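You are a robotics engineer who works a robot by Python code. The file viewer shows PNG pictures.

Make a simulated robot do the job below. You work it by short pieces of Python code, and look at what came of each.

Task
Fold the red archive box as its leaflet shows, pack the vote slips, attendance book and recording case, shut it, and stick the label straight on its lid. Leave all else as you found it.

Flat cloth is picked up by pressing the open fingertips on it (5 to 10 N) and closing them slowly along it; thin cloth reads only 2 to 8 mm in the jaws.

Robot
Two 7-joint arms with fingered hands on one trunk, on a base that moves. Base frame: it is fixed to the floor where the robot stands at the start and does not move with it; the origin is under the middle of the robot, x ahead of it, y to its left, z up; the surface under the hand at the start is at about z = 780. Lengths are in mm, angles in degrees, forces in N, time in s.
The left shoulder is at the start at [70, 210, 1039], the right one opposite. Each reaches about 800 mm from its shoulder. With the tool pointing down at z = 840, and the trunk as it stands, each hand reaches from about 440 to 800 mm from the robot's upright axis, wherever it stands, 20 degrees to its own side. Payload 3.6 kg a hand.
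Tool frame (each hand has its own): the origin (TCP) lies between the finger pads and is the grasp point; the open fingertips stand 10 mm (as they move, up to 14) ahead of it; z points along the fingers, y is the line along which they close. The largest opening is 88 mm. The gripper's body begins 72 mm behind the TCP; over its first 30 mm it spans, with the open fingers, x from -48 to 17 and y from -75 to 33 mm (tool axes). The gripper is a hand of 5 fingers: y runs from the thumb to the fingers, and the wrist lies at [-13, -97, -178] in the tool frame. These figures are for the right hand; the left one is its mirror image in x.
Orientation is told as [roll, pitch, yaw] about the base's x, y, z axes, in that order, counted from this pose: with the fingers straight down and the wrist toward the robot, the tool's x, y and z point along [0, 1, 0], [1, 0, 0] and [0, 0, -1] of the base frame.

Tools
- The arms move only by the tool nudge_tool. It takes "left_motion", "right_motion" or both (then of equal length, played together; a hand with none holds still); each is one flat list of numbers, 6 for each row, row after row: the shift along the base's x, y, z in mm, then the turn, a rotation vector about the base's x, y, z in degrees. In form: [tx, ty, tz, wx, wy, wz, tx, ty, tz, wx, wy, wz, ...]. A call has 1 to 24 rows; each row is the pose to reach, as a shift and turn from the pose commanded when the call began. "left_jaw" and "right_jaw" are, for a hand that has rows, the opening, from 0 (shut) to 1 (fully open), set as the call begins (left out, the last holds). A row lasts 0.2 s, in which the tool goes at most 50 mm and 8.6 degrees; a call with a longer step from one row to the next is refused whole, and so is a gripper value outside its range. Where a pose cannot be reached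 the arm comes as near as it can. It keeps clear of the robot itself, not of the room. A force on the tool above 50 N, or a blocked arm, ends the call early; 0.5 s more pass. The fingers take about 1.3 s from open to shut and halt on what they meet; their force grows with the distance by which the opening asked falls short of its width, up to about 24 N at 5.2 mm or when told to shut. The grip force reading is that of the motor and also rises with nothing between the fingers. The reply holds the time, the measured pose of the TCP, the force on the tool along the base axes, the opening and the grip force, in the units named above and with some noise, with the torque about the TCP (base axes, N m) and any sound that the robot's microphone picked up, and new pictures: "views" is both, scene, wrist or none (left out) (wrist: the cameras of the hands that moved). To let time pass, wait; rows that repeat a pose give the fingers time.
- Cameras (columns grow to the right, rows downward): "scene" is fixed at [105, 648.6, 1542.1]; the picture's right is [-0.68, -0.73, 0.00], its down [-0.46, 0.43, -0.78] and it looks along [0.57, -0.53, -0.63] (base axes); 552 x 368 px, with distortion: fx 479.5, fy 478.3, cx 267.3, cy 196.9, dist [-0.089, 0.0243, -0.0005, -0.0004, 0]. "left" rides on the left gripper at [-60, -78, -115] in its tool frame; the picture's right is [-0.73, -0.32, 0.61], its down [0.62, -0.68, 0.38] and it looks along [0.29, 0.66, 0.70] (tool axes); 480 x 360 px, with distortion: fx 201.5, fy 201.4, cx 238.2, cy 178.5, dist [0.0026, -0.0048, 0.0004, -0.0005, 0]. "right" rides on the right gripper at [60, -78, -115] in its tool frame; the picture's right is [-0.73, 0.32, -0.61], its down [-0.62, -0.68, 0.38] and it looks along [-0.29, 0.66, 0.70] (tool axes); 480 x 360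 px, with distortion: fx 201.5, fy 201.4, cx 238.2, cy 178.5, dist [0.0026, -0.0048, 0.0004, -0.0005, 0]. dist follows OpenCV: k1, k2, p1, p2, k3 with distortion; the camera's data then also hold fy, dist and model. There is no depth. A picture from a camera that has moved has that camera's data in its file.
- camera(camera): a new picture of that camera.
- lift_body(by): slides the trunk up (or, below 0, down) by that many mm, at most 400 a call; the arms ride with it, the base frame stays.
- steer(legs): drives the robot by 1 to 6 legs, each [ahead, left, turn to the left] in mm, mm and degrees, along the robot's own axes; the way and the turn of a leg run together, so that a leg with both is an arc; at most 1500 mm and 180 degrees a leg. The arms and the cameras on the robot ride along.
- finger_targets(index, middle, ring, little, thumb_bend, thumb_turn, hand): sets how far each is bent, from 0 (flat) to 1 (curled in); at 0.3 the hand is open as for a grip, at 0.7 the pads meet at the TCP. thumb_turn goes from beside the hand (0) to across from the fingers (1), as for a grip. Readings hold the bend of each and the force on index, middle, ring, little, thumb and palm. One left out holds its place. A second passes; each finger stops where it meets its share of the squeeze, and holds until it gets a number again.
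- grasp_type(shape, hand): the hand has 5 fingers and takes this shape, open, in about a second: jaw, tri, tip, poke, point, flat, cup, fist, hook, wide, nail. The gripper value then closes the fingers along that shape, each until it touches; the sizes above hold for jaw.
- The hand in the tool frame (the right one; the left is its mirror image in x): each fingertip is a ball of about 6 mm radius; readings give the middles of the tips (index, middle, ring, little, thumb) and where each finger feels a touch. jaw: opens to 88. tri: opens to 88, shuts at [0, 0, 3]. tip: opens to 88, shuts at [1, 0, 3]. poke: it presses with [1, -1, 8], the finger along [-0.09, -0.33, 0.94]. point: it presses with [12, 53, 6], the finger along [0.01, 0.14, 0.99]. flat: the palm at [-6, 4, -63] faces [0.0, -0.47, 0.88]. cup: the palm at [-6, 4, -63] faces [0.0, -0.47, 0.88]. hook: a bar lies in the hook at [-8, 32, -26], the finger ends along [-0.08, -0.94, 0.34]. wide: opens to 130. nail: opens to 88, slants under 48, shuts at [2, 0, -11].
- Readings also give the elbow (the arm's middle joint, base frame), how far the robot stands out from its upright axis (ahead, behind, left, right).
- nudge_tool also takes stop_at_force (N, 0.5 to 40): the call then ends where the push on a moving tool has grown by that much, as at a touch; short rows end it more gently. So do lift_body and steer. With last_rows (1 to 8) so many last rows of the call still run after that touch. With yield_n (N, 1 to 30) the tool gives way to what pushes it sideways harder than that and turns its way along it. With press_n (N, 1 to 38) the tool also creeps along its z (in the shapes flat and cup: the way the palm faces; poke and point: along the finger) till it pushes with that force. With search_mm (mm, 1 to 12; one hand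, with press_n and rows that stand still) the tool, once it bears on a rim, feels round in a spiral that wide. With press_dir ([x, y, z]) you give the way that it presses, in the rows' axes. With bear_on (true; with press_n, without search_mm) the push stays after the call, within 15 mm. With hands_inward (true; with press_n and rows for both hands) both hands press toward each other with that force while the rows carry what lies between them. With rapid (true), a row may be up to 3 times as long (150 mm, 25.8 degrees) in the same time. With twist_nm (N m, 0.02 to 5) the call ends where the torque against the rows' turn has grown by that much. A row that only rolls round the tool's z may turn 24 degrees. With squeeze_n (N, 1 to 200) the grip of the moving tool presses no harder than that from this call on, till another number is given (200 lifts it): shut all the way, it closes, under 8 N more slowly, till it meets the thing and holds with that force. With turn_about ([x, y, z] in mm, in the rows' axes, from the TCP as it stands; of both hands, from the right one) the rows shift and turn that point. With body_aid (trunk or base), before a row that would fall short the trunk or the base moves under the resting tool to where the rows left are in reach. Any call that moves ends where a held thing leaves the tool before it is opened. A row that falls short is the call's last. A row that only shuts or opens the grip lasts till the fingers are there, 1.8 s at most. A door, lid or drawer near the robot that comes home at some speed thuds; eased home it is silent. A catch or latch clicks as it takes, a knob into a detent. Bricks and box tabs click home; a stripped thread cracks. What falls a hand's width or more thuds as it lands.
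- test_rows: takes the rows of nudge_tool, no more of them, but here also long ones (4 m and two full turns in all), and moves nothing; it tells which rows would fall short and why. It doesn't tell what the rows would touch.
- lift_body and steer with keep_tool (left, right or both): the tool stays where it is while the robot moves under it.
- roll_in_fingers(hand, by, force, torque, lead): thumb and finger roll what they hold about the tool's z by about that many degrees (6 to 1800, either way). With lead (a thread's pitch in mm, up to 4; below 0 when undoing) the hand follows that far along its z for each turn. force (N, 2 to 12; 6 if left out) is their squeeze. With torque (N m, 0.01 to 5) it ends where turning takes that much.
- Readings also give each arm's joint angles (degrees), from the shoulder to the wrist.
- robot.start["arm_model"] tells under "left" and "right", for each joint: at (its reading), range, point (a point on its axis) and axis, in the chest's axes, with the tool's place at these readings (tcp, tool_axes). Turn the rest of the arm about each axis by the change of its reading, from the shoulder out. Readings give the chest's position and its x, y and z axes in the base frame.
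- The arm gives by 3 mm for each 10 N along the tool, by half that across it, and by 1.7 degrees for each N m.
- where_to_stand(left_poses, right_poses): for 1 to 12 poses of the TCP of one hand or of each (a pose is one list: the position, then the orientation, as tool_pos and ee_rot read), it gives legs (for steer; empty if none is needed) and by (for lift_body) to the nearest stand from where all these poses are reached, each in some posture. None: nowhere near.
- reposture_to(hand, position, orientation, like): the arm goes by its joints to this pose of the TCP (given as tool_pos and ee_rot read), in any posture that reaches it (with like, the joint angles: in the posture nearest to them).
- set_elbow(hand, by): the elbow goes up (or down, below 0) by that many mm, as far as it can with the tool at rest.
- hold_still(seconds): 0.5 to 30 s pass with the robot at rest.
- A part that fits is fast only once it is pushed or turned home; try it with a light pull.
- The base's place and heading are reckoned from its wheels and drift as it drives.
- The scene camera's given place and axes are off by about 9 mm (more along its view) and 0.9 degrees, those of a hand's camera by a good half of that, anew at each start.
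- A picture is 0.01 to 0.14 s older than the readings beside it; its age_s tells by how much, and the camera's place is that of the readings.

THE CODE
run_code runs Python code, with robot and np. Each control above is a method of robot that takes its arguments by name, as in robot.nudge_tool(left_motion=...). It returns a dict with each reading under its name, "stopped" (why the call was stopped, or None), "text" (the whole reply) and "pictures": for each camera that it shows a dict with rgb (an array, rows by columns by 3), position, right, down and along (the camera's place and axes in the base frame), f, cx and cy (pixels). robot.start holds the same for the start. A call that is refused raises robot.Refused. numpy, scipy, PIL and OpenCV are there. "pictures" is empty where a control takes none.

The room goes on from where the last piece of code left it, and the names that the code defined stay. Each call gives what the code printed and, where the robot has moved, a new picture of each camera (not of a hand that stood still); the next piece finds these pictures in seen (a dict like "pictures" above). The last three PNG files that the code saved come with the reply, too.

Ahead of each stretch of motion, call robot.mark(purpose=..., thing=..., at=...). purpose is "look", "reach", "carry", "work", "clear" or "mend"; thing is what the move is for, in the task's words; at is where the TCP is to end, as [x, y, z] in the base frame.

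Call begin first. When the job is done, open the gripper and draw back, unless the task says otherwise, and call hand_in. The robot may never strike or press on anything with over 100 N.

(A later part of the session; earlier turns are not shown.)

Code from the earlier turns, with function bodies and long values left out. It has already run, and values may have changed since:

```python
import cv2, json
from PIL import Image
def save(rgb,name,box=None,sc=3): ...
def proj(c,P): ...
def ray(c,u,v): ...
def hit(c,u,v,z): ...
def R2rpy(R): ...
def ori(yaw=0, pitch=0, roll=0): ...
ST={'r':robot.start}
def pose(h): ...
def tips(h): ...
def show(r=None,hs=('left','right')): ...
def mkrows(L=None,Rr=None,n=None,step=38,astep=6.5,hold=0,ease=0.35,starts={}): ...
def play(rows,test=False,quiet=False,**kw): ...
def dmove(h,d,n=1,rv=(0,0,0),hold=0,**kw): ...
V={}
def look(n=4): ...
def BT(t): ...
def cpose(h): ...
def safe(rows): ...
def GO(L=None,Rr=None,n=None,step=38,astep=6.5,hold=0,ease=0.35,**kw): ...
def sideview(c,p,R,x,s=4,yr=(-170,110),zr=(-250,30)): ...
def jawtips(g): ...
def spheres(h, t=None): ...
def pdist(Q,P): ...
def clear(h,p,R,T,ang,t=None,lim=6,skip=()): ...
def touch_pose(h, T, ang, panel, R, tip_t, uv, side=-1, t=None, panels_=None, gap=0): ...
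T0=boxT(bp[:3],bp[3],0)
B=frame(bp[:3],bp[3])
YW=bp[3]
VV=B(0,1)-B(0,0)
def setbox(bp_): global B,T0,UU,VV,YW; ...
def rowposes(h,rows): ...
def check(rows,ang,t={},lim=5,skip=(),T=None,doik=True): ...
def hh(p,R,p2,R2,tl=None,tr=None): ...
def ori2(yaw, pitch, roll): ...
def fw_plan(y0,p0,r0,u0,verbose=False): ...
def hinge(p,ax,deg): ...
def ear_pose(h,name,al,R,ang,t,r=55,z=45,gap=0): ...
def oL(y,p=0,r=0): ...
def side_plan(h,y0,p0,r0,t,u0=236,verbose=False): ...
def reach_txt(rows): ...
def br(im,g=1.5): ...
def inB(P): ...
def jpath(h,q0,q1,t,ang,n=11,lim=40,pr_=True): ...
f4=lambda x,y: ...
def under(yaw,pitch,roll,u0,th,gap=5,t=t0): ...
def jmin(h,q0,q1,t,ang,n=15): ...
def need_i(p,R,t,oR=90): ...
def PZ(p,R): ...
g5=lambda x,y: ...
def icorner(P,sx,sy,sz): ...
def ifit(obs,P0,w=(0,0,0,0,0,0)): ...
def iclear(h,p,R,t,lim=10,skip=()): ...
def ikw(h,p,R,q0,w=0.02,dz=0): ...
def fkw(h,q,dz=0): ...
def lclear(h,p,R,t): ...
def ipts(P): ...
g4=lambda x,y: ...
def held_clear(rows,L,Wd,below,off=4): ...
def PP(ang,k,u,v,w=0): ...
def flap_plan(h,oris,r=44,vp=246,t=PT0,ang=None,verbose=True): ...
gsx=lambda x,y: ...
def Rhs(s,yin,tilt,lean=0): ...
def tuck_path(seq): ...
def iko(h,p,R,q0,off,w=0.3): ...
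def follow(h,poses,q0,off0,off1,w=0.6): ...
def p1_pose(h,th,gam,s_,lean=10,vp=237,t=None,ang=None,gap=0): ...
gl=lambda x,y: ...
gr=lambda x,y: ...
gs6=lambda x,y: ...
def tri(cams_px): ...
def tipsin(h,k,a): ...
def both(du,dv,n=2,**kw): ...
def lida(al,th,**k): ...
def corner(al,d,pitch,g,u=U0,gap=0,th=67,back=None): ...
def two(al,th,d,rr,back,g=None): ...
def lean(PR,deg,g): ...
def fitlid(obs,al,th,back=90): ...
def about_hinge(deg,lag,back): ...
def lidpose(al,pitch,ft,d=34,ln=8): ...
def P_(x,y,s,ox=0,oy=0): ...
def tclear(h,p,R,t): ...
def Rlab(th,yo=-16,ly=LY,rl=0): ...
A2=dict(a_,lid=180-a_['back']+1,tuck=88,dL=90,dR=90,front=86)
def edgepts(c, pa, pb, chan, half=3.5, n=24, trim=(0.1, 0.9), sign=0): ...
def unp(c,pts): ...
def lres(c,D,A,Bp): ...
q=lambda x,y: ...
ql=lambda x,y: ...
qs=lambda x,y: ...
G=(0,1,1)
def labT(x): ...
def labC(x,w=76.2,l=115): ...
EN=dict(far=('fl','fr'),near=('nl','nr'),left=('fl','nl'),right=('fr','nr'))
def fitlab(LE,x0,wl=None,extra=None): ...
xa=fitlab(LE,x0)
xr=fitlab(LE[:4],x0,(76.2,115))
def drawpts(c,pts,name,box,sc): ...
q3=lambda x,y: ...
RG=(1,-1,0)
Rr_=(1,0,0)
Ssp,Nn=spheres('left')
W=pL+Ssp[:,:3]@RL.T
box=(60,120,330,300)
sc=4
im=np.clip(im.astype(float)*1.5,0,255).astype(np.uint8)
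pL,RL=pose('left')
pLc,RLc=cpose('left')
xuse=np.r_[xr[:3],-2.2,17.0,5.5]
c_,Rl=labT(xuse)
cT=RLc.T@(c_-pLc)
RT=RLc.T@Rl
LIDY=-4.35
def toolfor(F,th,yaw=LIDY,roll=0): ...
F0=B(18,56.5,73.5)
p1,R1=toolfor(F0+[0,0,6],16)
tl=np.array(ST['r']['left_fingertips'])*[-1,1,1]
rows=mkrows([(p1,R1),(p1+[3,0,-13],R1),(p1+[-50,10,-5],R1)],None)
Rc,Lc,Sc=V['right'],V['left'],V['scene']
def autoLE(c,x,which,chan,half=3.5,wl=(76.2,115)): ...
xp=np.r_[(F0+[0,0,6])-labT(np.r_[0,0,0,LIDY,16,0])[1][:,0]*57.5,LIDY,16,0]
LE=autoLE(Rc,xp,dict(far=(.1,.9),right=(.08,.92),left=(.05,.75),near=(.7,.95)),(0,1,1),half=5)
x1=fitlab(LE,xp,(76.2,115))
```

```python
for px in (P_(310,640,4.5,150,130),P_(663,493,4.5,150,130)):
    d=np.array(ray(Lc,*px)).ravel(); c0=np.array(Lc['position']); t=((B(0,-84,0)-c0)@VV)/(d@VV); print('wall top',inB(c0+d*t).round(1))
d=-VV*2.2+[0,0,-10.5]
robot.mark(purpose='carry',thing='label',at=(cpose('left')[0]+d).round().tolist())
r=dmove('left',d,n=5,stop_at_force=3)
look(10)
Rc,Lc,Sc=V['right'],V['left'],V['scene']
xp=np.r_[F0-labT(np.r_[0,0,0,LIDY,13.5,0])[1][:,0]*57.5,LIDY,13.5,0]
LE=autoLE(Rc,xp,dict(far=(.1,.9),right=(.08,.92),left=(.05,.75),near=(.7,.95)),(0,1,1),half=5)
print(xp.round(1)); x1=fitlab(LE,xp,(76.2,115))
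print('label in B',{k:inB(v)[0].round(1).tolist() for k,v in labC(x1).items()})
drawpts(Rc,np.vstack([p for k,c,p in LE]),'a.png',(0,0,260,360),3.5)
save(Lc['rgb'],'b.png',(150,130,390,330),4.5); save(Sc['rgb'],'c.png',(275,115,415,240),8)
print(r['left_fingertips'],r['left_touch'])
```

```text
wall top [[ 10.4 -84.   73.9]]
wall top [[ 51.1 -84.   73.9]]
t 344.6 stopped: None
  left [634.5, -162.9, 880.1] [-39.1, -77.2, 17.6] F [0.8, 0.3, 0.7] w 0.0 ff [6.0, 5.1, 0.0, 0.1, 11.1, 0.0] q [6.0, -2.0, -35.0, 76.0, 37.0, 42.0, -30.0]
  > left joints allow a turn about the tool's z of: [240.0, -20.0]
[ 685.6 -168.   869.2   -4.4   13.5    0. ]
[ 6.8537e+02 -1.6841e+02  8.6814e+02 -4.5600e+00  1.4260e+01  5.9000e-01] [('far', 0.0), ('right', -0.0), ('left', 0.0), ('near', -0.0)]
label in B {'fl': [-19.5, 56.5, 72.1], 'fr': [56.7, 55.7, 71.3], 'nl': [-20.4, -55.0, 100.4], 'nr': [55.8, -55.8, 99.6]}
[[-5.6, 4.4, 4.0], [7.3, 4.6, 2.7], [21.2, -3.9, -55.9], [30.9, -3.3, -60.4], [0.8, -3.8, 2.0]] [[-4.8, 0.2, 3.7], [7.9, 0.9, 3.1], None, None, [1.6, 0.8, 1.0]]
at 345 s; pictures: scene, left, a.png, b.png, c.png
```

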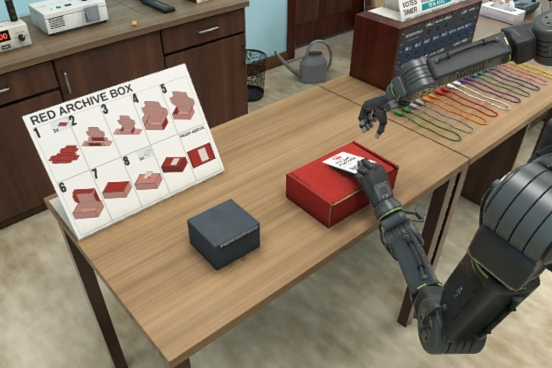

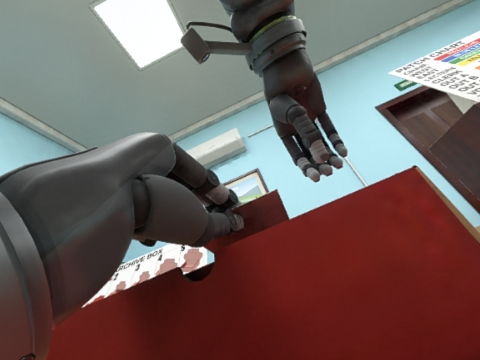

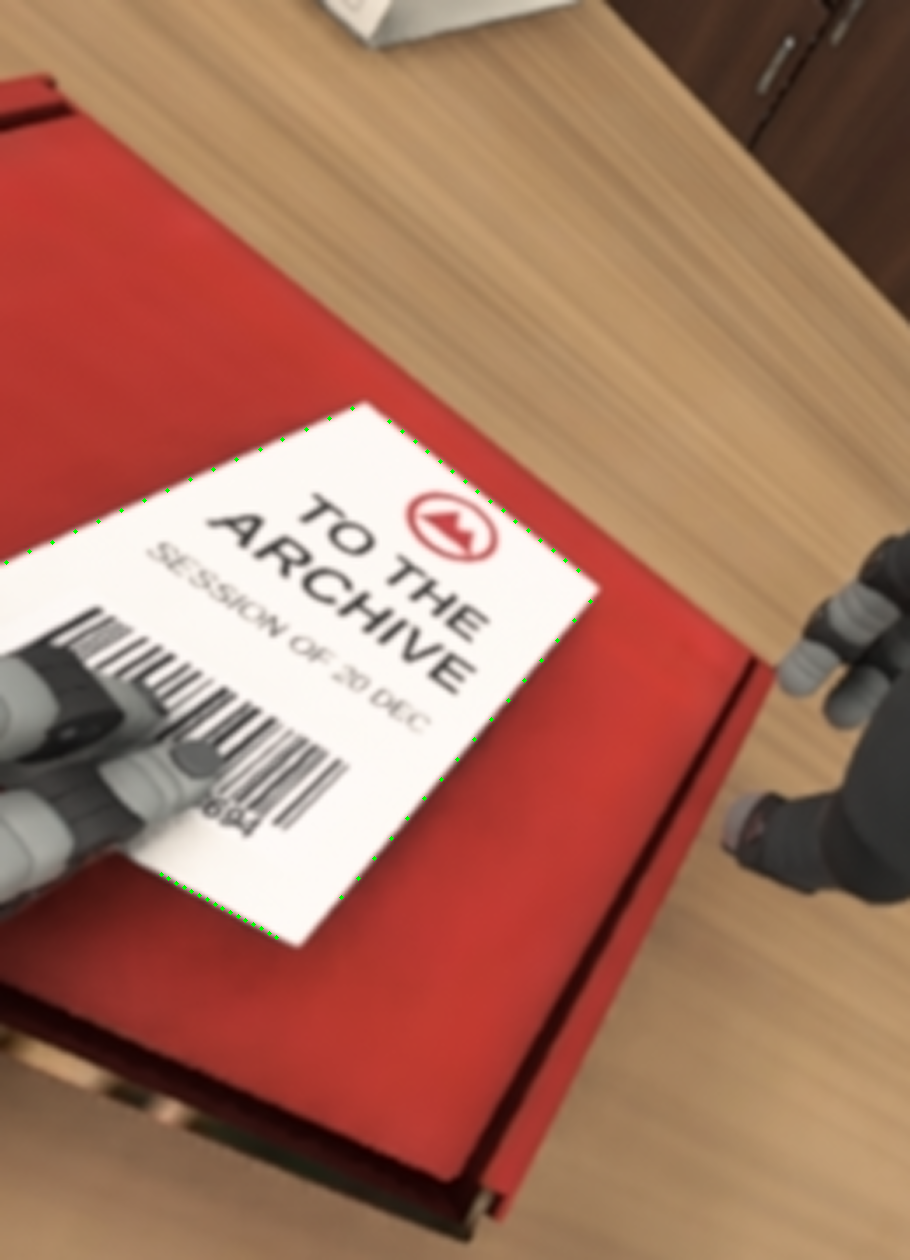

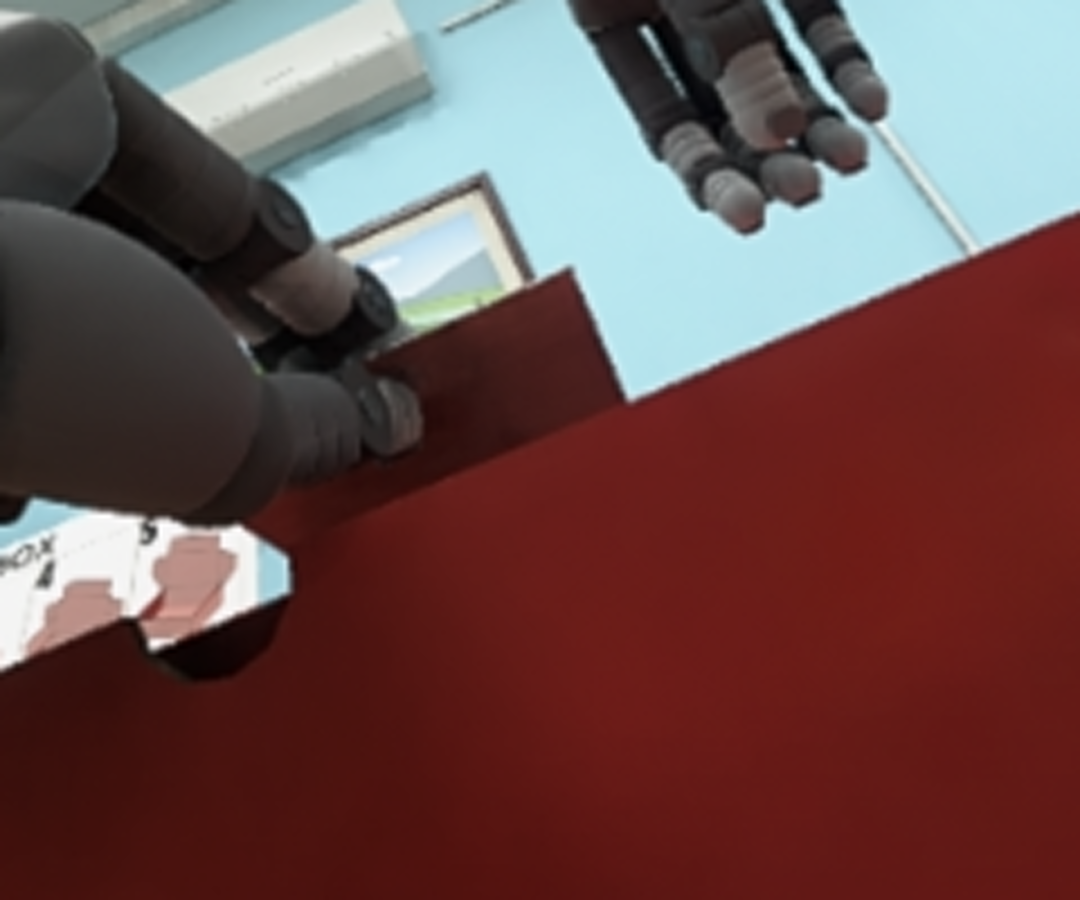

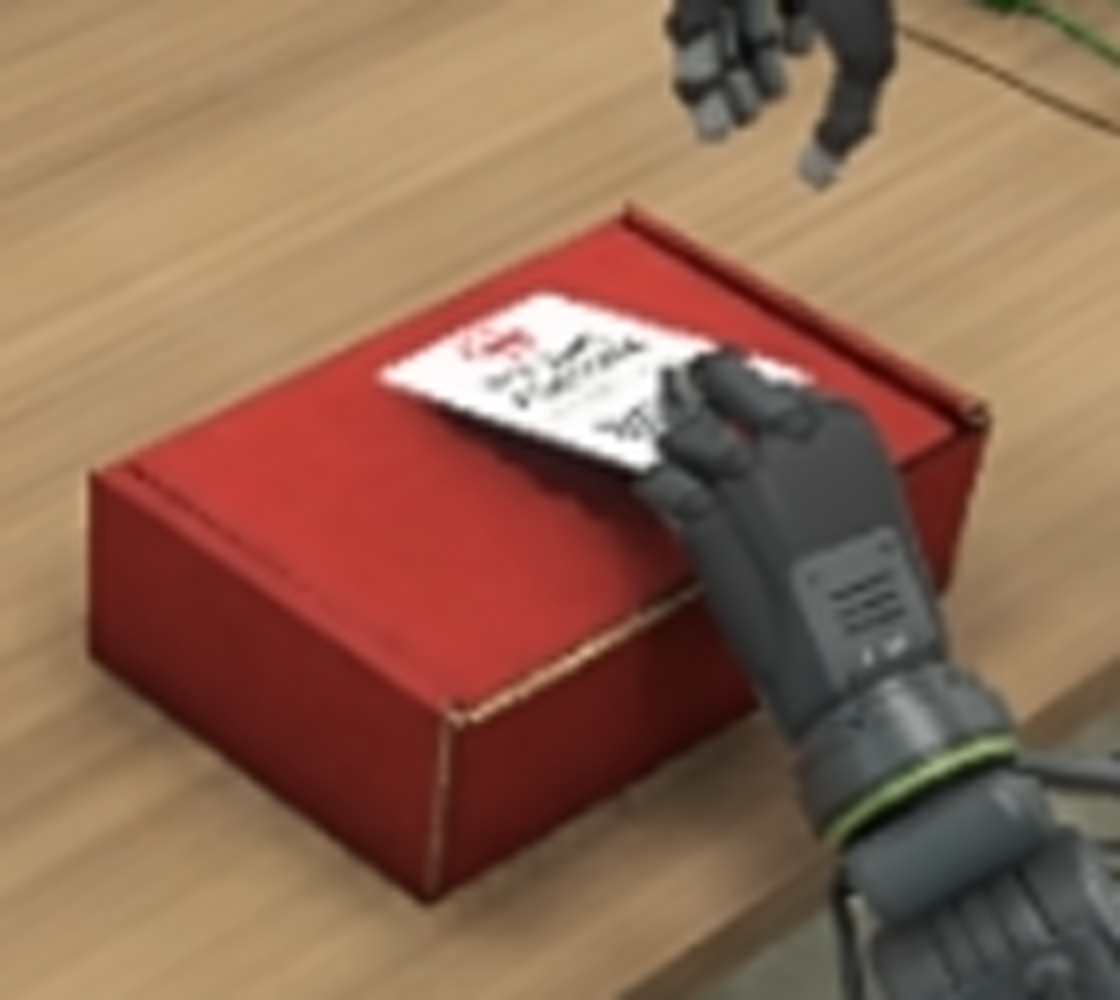

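```python
Rr0=ori(YW,-4)
pp=B(17,45.5,91)
w=[(B(55,35,124),ori(YW,-2)),(B(22,44,106),Rr0),(pp,Rr0)]
rows=mkrows(None,w,step=24)
print(reach_txt(rows))
Sl,Nl=spheres('left'); pL,RL=pose('left'); WL=pL+Sl[:,:3]@RL.T
Sr,Nr=spheres('right',jawtips(0.1))
for p,R in rowposes('right',rows):
    WR=p+Sr[:,:3]@R.T; D=np.linalg.norm(WR[:,None]-WL[None],axis=2)-Sr[:,3][:,None]-Sl[:,3][None]; i,j=np.unravel_index(D.argmin(),D.shape)
    c_,Rl=labT(x1); Q=(WR-c_)@Rl; dl=np.hypot(np.hypot(np.maximum(abs(Q[:,0])-57.5,0),np.maximum(abs(Q[:,1])-38,0)),Q[:,2])-Sr[:,3]
    print(inB(p)[0].round(),Nr[i],Nl[j],D.min().round(),'label',Nr[dl.argmin()],dl.min().round(1))
```

```text
every row is in reach
[ 90.  19. 134.] tT iT 79.0 label tT 49.6
[ 69.  30. 128.] tT iT 71.0 label tT 37.5
[ 44.  38. 120.] t iT 66.0 label tT 30.1
[ 23.  44. 108.] t mT 65.0 label tT 19.3
[17. 46. 91.] t mT 62.0 label tT 3.4
at 345 s; pictures: scene
```

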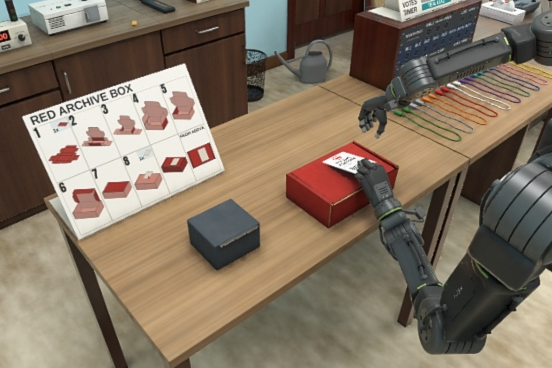

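```python
robot.mark(purpose='work',thing='label',at=B(17,45.5,85).round().tolist())
w=[(B(55,35,124),ori(YW,-2)),(B(22,44,107),Rr0),(pp+[0,0,1],Rr0)]
r=GO(Rr=w,n=7,right_jaw=0,squeeze_n=15)
print(inB(tips('right')).round(1))
r=dmove('right',[0,0,0],n=5,press_n=3.5,press_dir=[0,0,-1],bear_on=True)
print(inB(tips('right')).round(1)); show(r,('left',))
look(8)
save(V['right']['rgb'],'a.png',(0,0,400,360),2.7); save(V['left']['rgb'],'b.png',(150,130,390,330),4); save(V['scene']['rgb'],'c.png',(275,115,415,240),8)
```

```text
t 346.5 stopped: None
  right [730.9, -171.3, 873.5] [-0.1, 4.2, -4.1] F [-0.6, 0.5, 0.3] w 0.0 ff [0.0, 0.0, 0.0, 0.1, 0.0, 0.0] q [87.0, 11.0, -111.0, 66.0, 64.0, -51.0, 67.0]
  > right joints allow a turn about the tool's z of: [60.0, -70.0]
[[  8.5  43.4  88.9]
 [ 26.5  48.2  87.4]
 [ 40.9  48.2  90.8]
 [ 54.1  51.9 100.4]
 [ 17.9  47.7  91. ]]
t 348.1 stopped: None
  right [731.4, -170.8, 867.9] [-0.1, 4.2, -4.1] F [0.4, 0.8, 0.9] w 0.0 ff [0.1, 0.0, 0.1, 0.0, 0.1, 0.0] q [86.0, 11.0, -112.0, 65.0, 64.0, -51.0, 67.0]
  > right joints allow a turn about the tool's z of: [60.0, -70.0]
[[14.  45.3 83.7]
 [27.2 48.3 82.9]
 [40.3 48.7 85.2]
 [53.5 52.3 94.8]
 [20.2 48.4 84.8]]
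t 348.1 stopped: None
  left [634.6, -162.4, 880.0] [-39.1, -77.1, 17.7] F [0.3, -0.2, 0.3] w 0.0 ff [6.0, 4.6, 0.1, 0.1, 10.4, 0.0] q [6.0, -2.0, -35.0, 75.0, 37.0, 43.0, -30.0]
  > right joints allow a turn about the tool's z of: [60.0, -70.0]
at 348 s; pictures: scene, right, a.png, b.png, c.png
```

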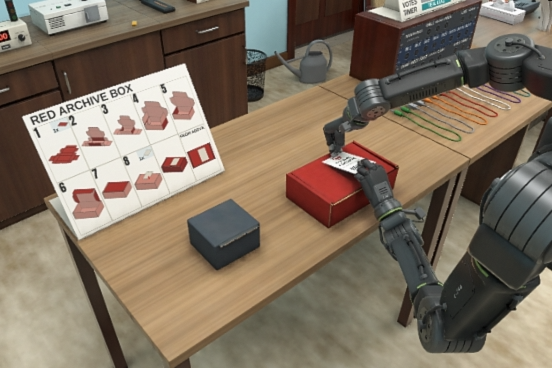

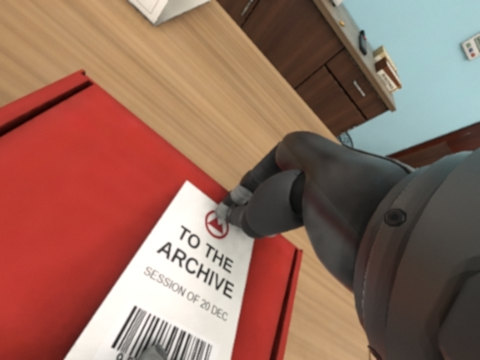

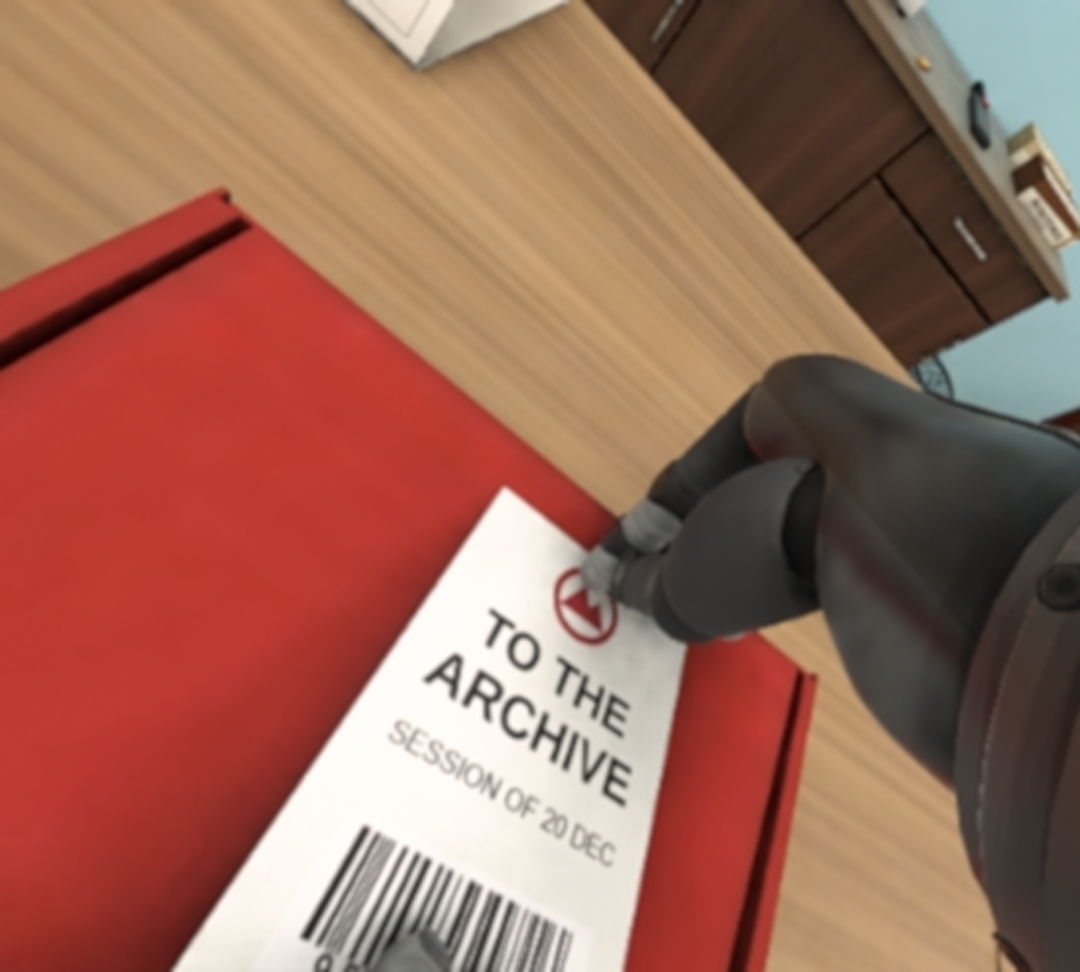

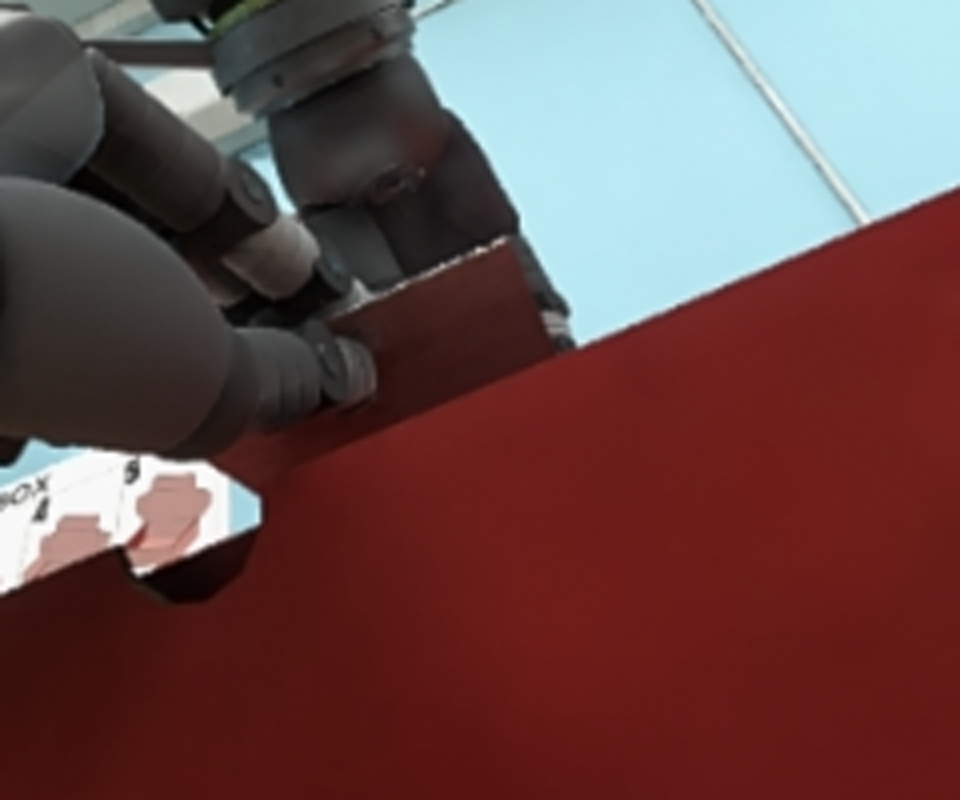

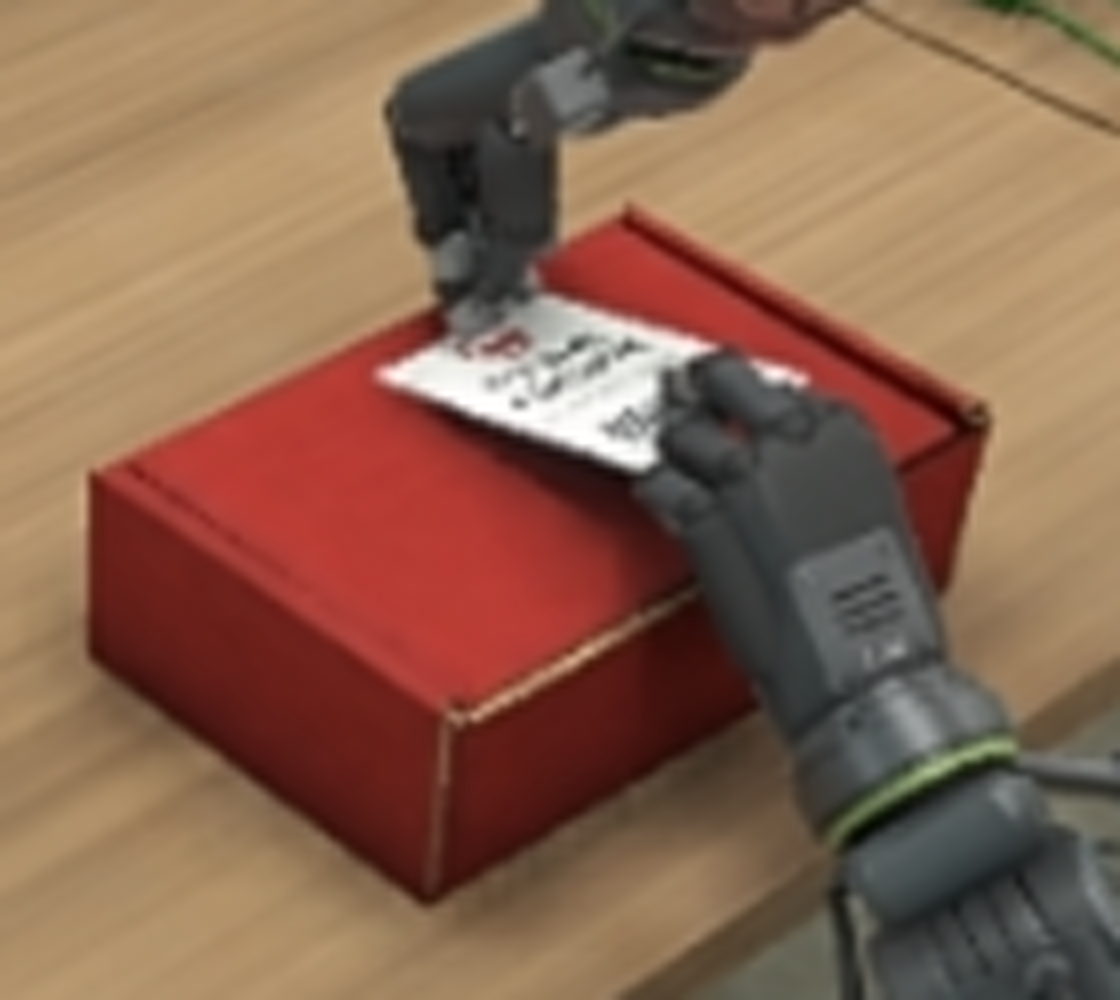

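```python
r=dmove('right',[0,0,0],n=7,press_n=4,press_dir=[0,0,-1],bear_on=True)
print(inB(tips('right')).round(1),r.get('right_mean force')); show(r,('left',))
look(8)
Rc=V['right']
LE=autoLE(Rc,x1,dict(far=(.05,.3),right=(.25,.75),left=(.05,.8)),(0,1,1),half=5)
x2=fitlab(LE,x1,(76.2,115),extra=lambda x:(x-x1)*[.05,.05,.3,0,.3,.3])
print('label in B',{k:inB(v)[0].round(1).tolist() for k,v in labC(x2).items()})
drawpts(Rc,np.vstack([p for k,c,p in LE]),'a.png',(0,0,400,360),2.7)
```

```text
t 349.8 stopped: None
  right [731.3, -170.9, 867.5] [-0.1, 4.3, -4.0] F [0.8, 1.1, 2.9] w 0.0 ff [0.0, 0.1, 0.0, 0.0, 0.1, 0.0] q [86.0, 11.0, -112.0, 64.0, 64.0, -51.0, 67.0]
  > right joints allow a turn about the tool's z of: [50.0, -70.0]
[[14.2 45.2 83.3]
 [27.3 48.3 82.5]
 [40.4 48.7 84.8]
 [53.6 52.3 94.3]
 [20.3 48.3 84.4]] [1.12, 0.58, 3.34]
t 349.8 stopped: None
  left [634.6, -163.0, 880.8] [-39.1, -77.1, 17.9] F [-1.0, 0.1, -0.2] w 0.0 ff [5.9, 4.5, 0.0, 0.0, 10.5, 0.1] q [7.0, -2.0, -35.0, 75.0, 37.0, 43.0, -30.0]
  > right joints allow a turn about the tool's z of: [50.0, -70.0]
[ 6.8352e+02 -1.6810e+02  8.6810e+02 -4.7600e+00  1.3660e+01  6.1000e-01] [('far', 0.0), ('right', 0.0), ('left', -0.0)]
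label in B {'fl': [-19.5, 54.9, 72.6], 'fr': [56.7, 53.8, 71.8], 'nl': [-20.8, -56.8, 99.8], 'nr': [55.4, -57.9, 99.0]}
at 350 s; pictures: scene, a.png
```

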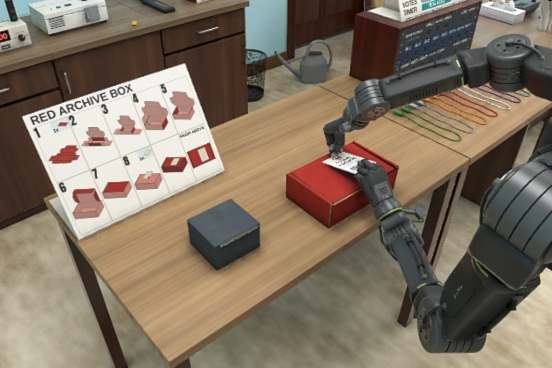

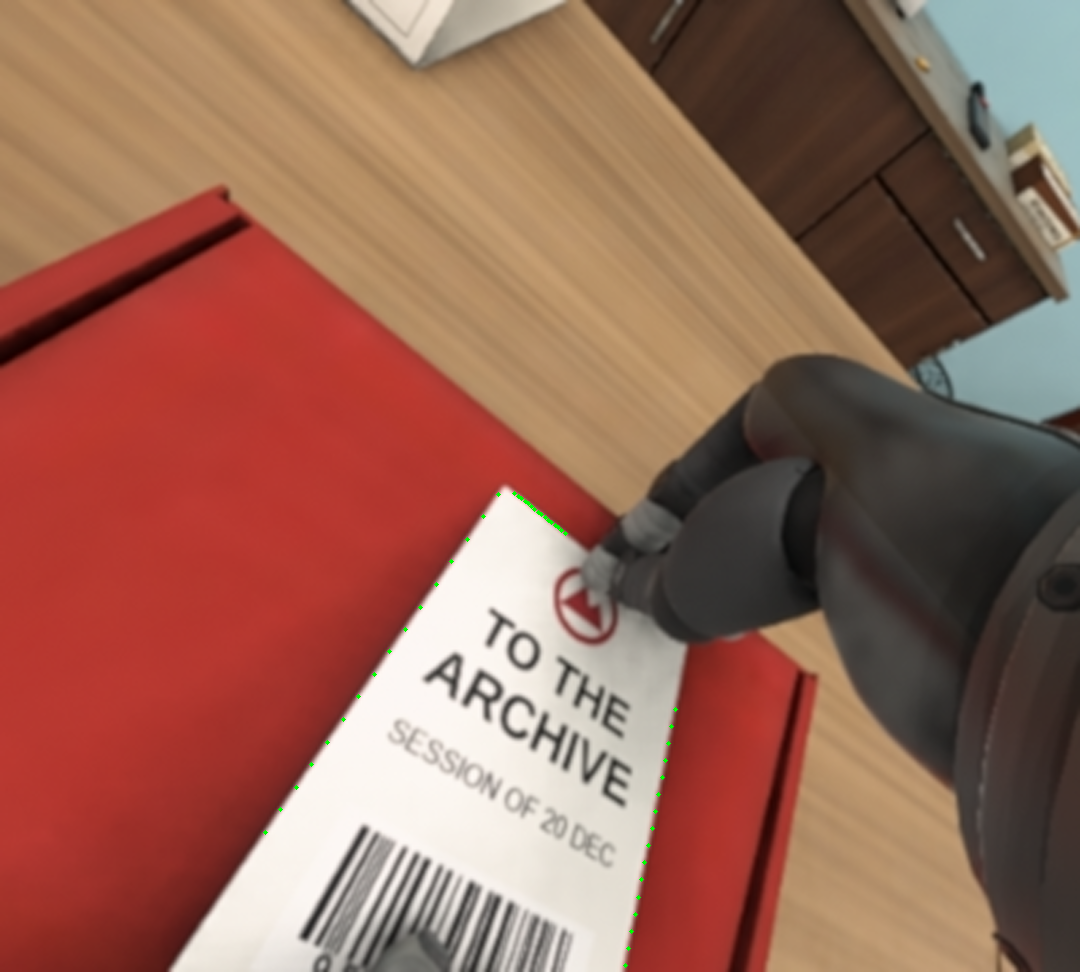

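```python
p0,R0_=cpose('left')
robot.mark(purpose='clear',thing='label',at=(p0-VV*24).round().tolist())
r=dmove('left',[0,0,0],n=1,left_jaw=0.1)
print(r['left_fingertips']); show(r,('right',))
r=dmove('left',-VV*24+[0,0,0.5],n=6,stop_at_force=3)
show(r,('right',)); print(inB(tips('left')).round(1)); print(inB(tips('right')).round(1))
look(8)
save(V['right']['rgb'],'a.png',(0,0,400,360),2.7); save(V['left']['rgb'],'b.png',(150,130,390,330),4); save(V['scene']['rgb'],'c.png',(275,115,415,240),8)
```

```text
t 351.4 stopped: None
  left [634.7, -162.9, 880.8] [-38.8, -77.0, 17.6] F [0.8, 0.2, 0.4] w 10.3 ff [0.0, 0.0, 0.1, 0.1, 1.1, 0.0] q [6.0, -2.0, -35.0, 75.0, 37.0, 43.0, -30.0]
  > left joints allow a turn about the tool's z of: [240.0, -20.0]
[[-7.1, 10.4, 3.7], [6.9, 11.0, 2.5], [20.6, -5.1, -48.4], [30.3, -6.5, -52.6], [-0.4, -10.8, 2.0]]
t 351.4 stopped: None
  right [731.2, -171.8, 865.8] [-0.1, 4.3, -4.0] F [1.9, 0.7, 4.6] w 0.0 ff [0.0, 0.0, 0.0, 0.1, 0.1, 0.0] q [86.0, 11.0, -112.0, 64.0, 64.0, -51.0, 67.0]
  > left joints allow a turn about the tool's z of: [240.0, -20.0]
t 353.2 stopped: None
  left [610.7, -160.6, 879.1] [-38.8, -77.0, 17.6] F [-0.2, -0.2, 0.6] w 10.3 ff [0.0, 0.1, 0.0, 0.1, 0.1, 0.1] q [2.0, -2.0, -36.0, 80.0, 36.0, 43.0, -32.0]
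  > left joints allow a turn about the tool's z of: [240.0, -20.0]
t 353.2 stopped: None
  right [730.8, -171.7, 865.0] [0.0, 4.4, -4.1] F [-0.3, -1.7, 3.6] w 0.0 ff [0.0, 0.0, 0.1, 0.1, 0.0, 0.0] q [86.0, 11.0, -112.0, 64.0, 64.0, -51.0, 67.0]
  > left joints allow a turn about the tool's z of: [240.0, -20.0]
[[  22.7  -71.   107.3]
 [   9.   -68.1  106.1]
 [ -17.3 -113.2   95.4]
 [ -28.4 -116.9   95.4]
 [  16.5  -75.1   85.1]]
[[15.  44.7 80.8]
 [28.2 47.8 79.9]
 [41.3 48.2 82.2]
 [54.5 51.8 91.8]
 [21.2 47.8 81.8]]
at 353 s; pictures: scene, left, a.png, b.png, c.png
```

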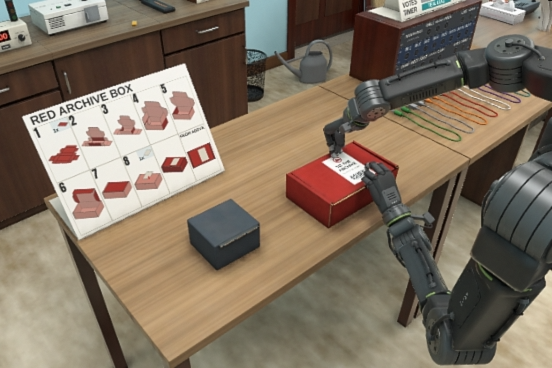

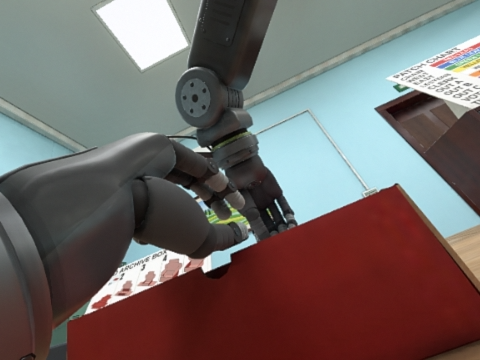

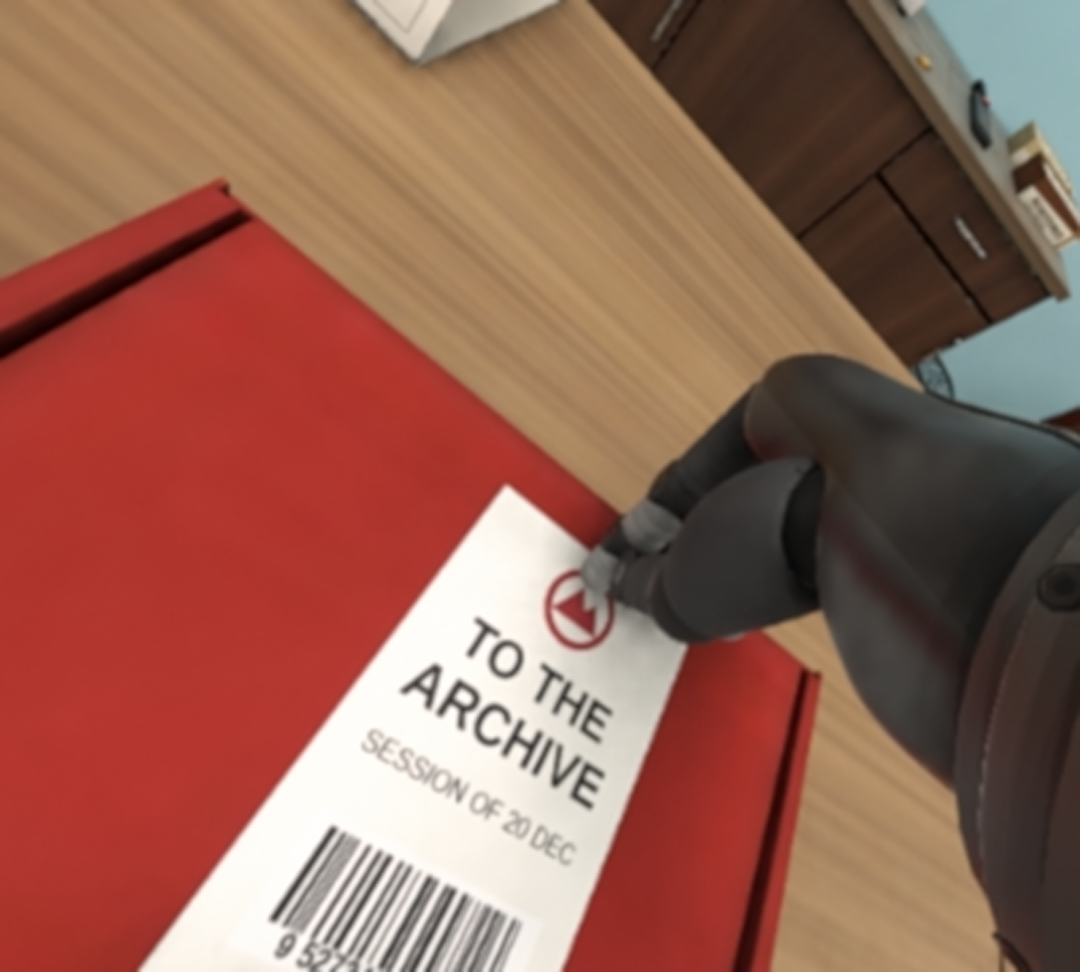

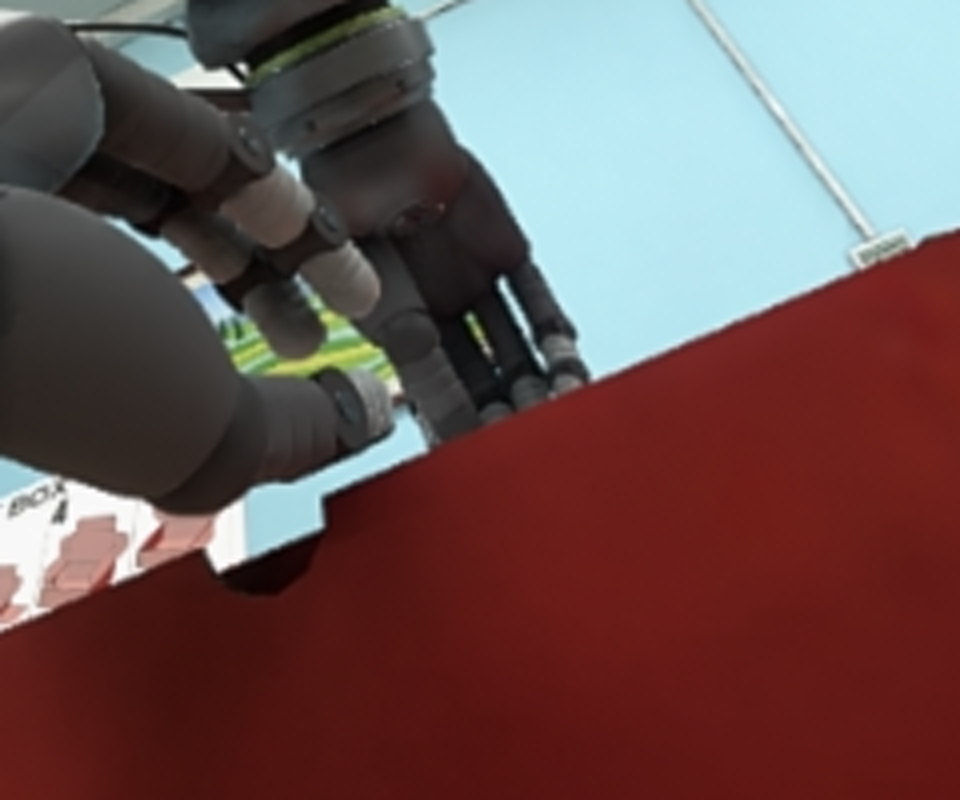

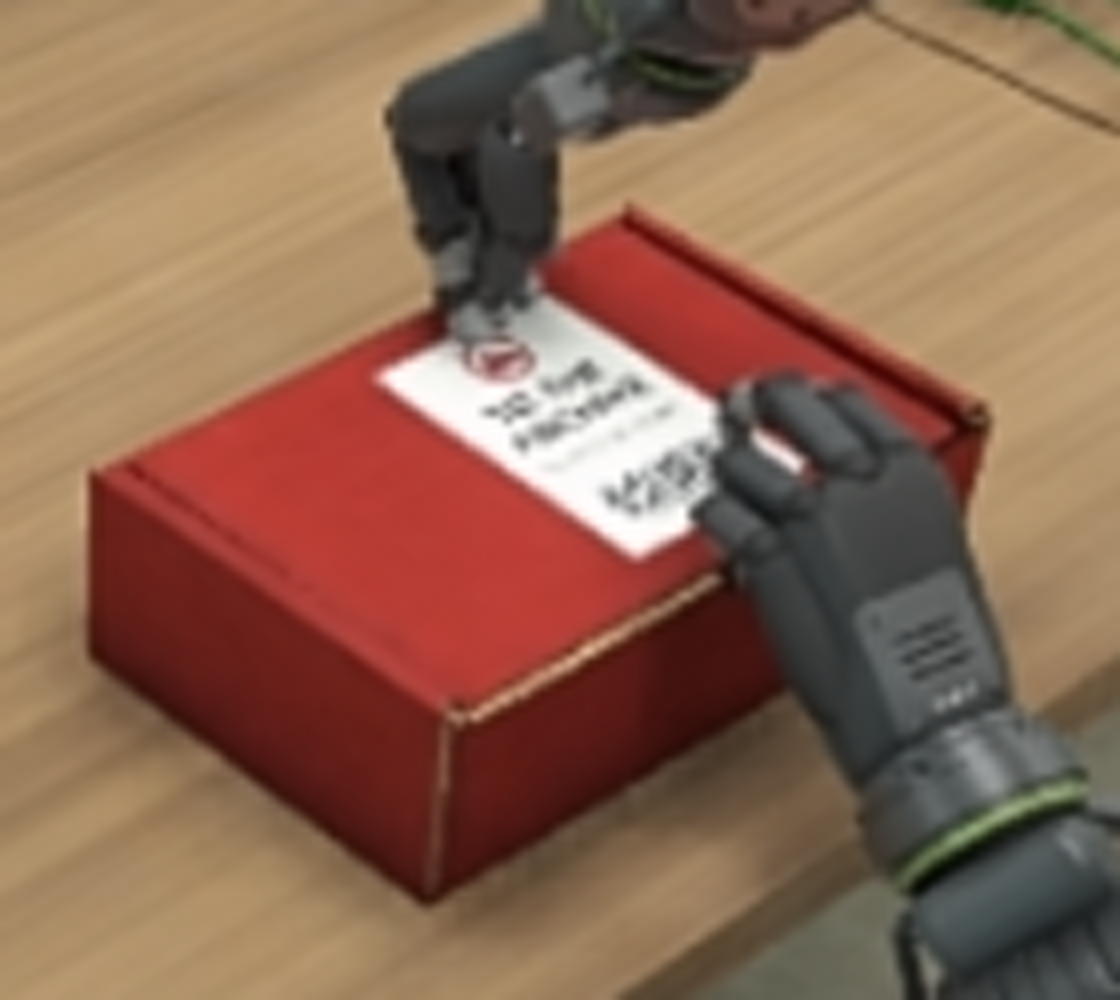

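```python
def lidfit(c,segs,z=854.7):
    out={}
    for k,(a,b,chan,sg,half) in segs.items():
        pa,pb=proj(c,[B(*a,z-782.3),B(*b,z-782.3)]); p=edgepts(c,pa,pb,chan,half=half,trim=(0,1),n=20,sign=sg)
        Q=inB(np.array([hit(c,*t,z) for t in p])); out[k]=p
        if abs(a[0]-b[0])>abs(a[1]-b[1]): s=np.polyfit(Q[:,0],Q[:,1],1); print(k,'v',Q[:,1].mean().round(1),'at u',Q[:,0].mean().round(),'slope',np.degrees(s[0]).round(2))
        else: s=np.polyfit(Q[:,1],Q[:,0],1); print(k,'u',Q[:,0].mean().round(1),'at v',Q[:,1].mean().round(),'slope',-np.degrees(s[0]).round(2))
    return out
Rc=V['right']
o=lidfit(Rc,{'back':((-100,71),(-5,71),RG,0,4),'lidL':((-109,62),(-109,10),Rr_,0,1.5),'lidR':((107,55),(107,-50),Rr_,0,2),
 'labfar':((-17,54),(3,54),G,0,4),'labL':((-20,50),(-20,-40),G,0,4),'labR':((56,25),(56,-40),G,0,4)})
drawpts(Rc,np.vstack(list(o.values())),'a.png',(0,0,400,360),2.7)
```

```text
back v 72.2 at u -55.0 slope -0.17
lidL u -108.3 at v 34.0 slope 0.13
lidR u 107.0 at v -4.0 slope -0.01
labfar v 55.0 at u -7.0 slope -1.14
labL u -19.5 at v -1.0 slope -0.88
labR u 56.0 at v -10.0 slope -0.59
at 353 s; pictures: a.png
```

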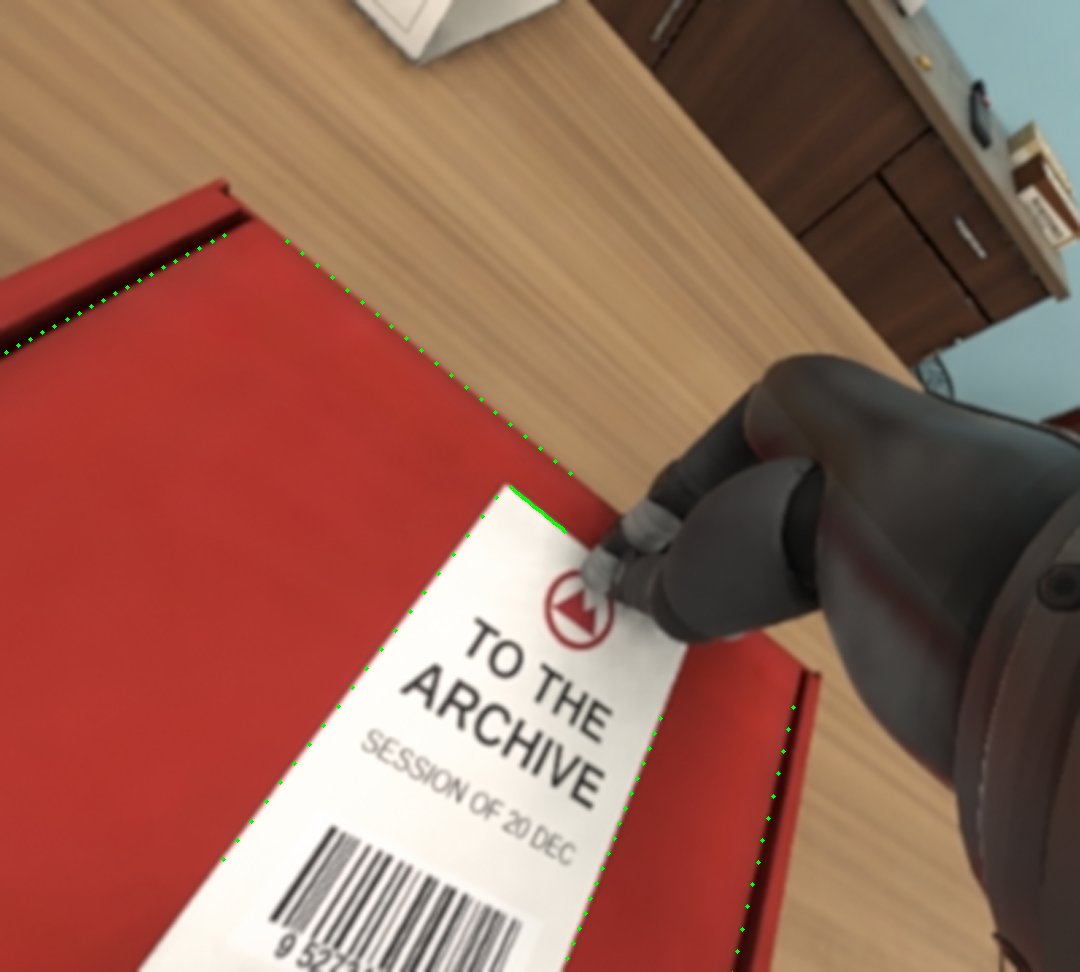

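```python
pL,RL=cpose('left'); pR,RR=cpose('right')
Rv=ori(YW,0)
wl=[(pL+[-22,8,16],RL),(np.array([565,-95,925.]),Rlab(20))]
wr=[(B(18,44,94),Rr0),(B(16,20,97),ori(YW,-2)),(B(14,-2,93),Rv),(B(14,-2,85),Rv)]
robot.mark(purpose='work',thing='label',at=B(14,-2,82).round().tolist())
rows=safe(mkrows(wl,wr,n=7))
print(min(hh(a[0],a[1],b[0],b[1]) for a,b in zip(rowposes('left',rows),rowposes('right',rows))))
r=play(rows)
r=dmove('right',[0,0,0],n=7,press_n=10)
print(inB(tips('right')).round(1),r.get('right_mean force'),r['right_touch'])
look(8)
save(V['right']['rgb'],'a.png',(0,0,400,360),2.7); save(V['scene']['rgb'],'c.png',(275,115,415,240),8)
```

```text
20.58425047832369
t 355.5 stopped: None
  left [564.9, -94.6, 925.7] [-16.0, -70.3, -4.7] F [-0.3, -0.2, -0.5] w 10.3 ff [0.0, 0.0, 0.1, 0.0, 0.0, 0.0] q [-16.0, 1.0, -25.0, 112.0, 43.0, 16.0, -46.0]
  right [684.8, -164.5, 866.9] [0.0, 0.2, -4.1] F [0.2, -0.8, -0.2] w 0.0 ff [0.0, 0.0, 0.0, 0.0, 0.0, 0.0] q [88.0, 17.0, -113.0, 84.0, 50.0, -56.0, 84.0]
  > left joints allow a turn about the tool's z of: [250.0, -10.0]
  > right joints allow a turn about the tool's z of: [80.0, -40.0]
t 357.1 stopped: None
  right [685.3, -163.5, 863.4] [0.0, -0.3, -4.0] F [0.7, 0.0, 10.1] w 0.0 ff [0.0, 0.0, 0.1, 0.1, 0.0, 0.0] q [87.0, 17.0, -113.0, 83.0, 49.0, -55.0, 85.0]
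  > right joints allow a turn about the tool's z of: [80.0, -40.0]
Traceback (most recent call last):
  File "code216", line 10, in <module>
    print(inB(tips('right')).round(1),r.get('right_mean force'),r['right_touch'])
                                                                ~^^^^^^^^^^^^^^^
KeyError: 'right_touch'
at 357 s; pictures: scene, right, left
```

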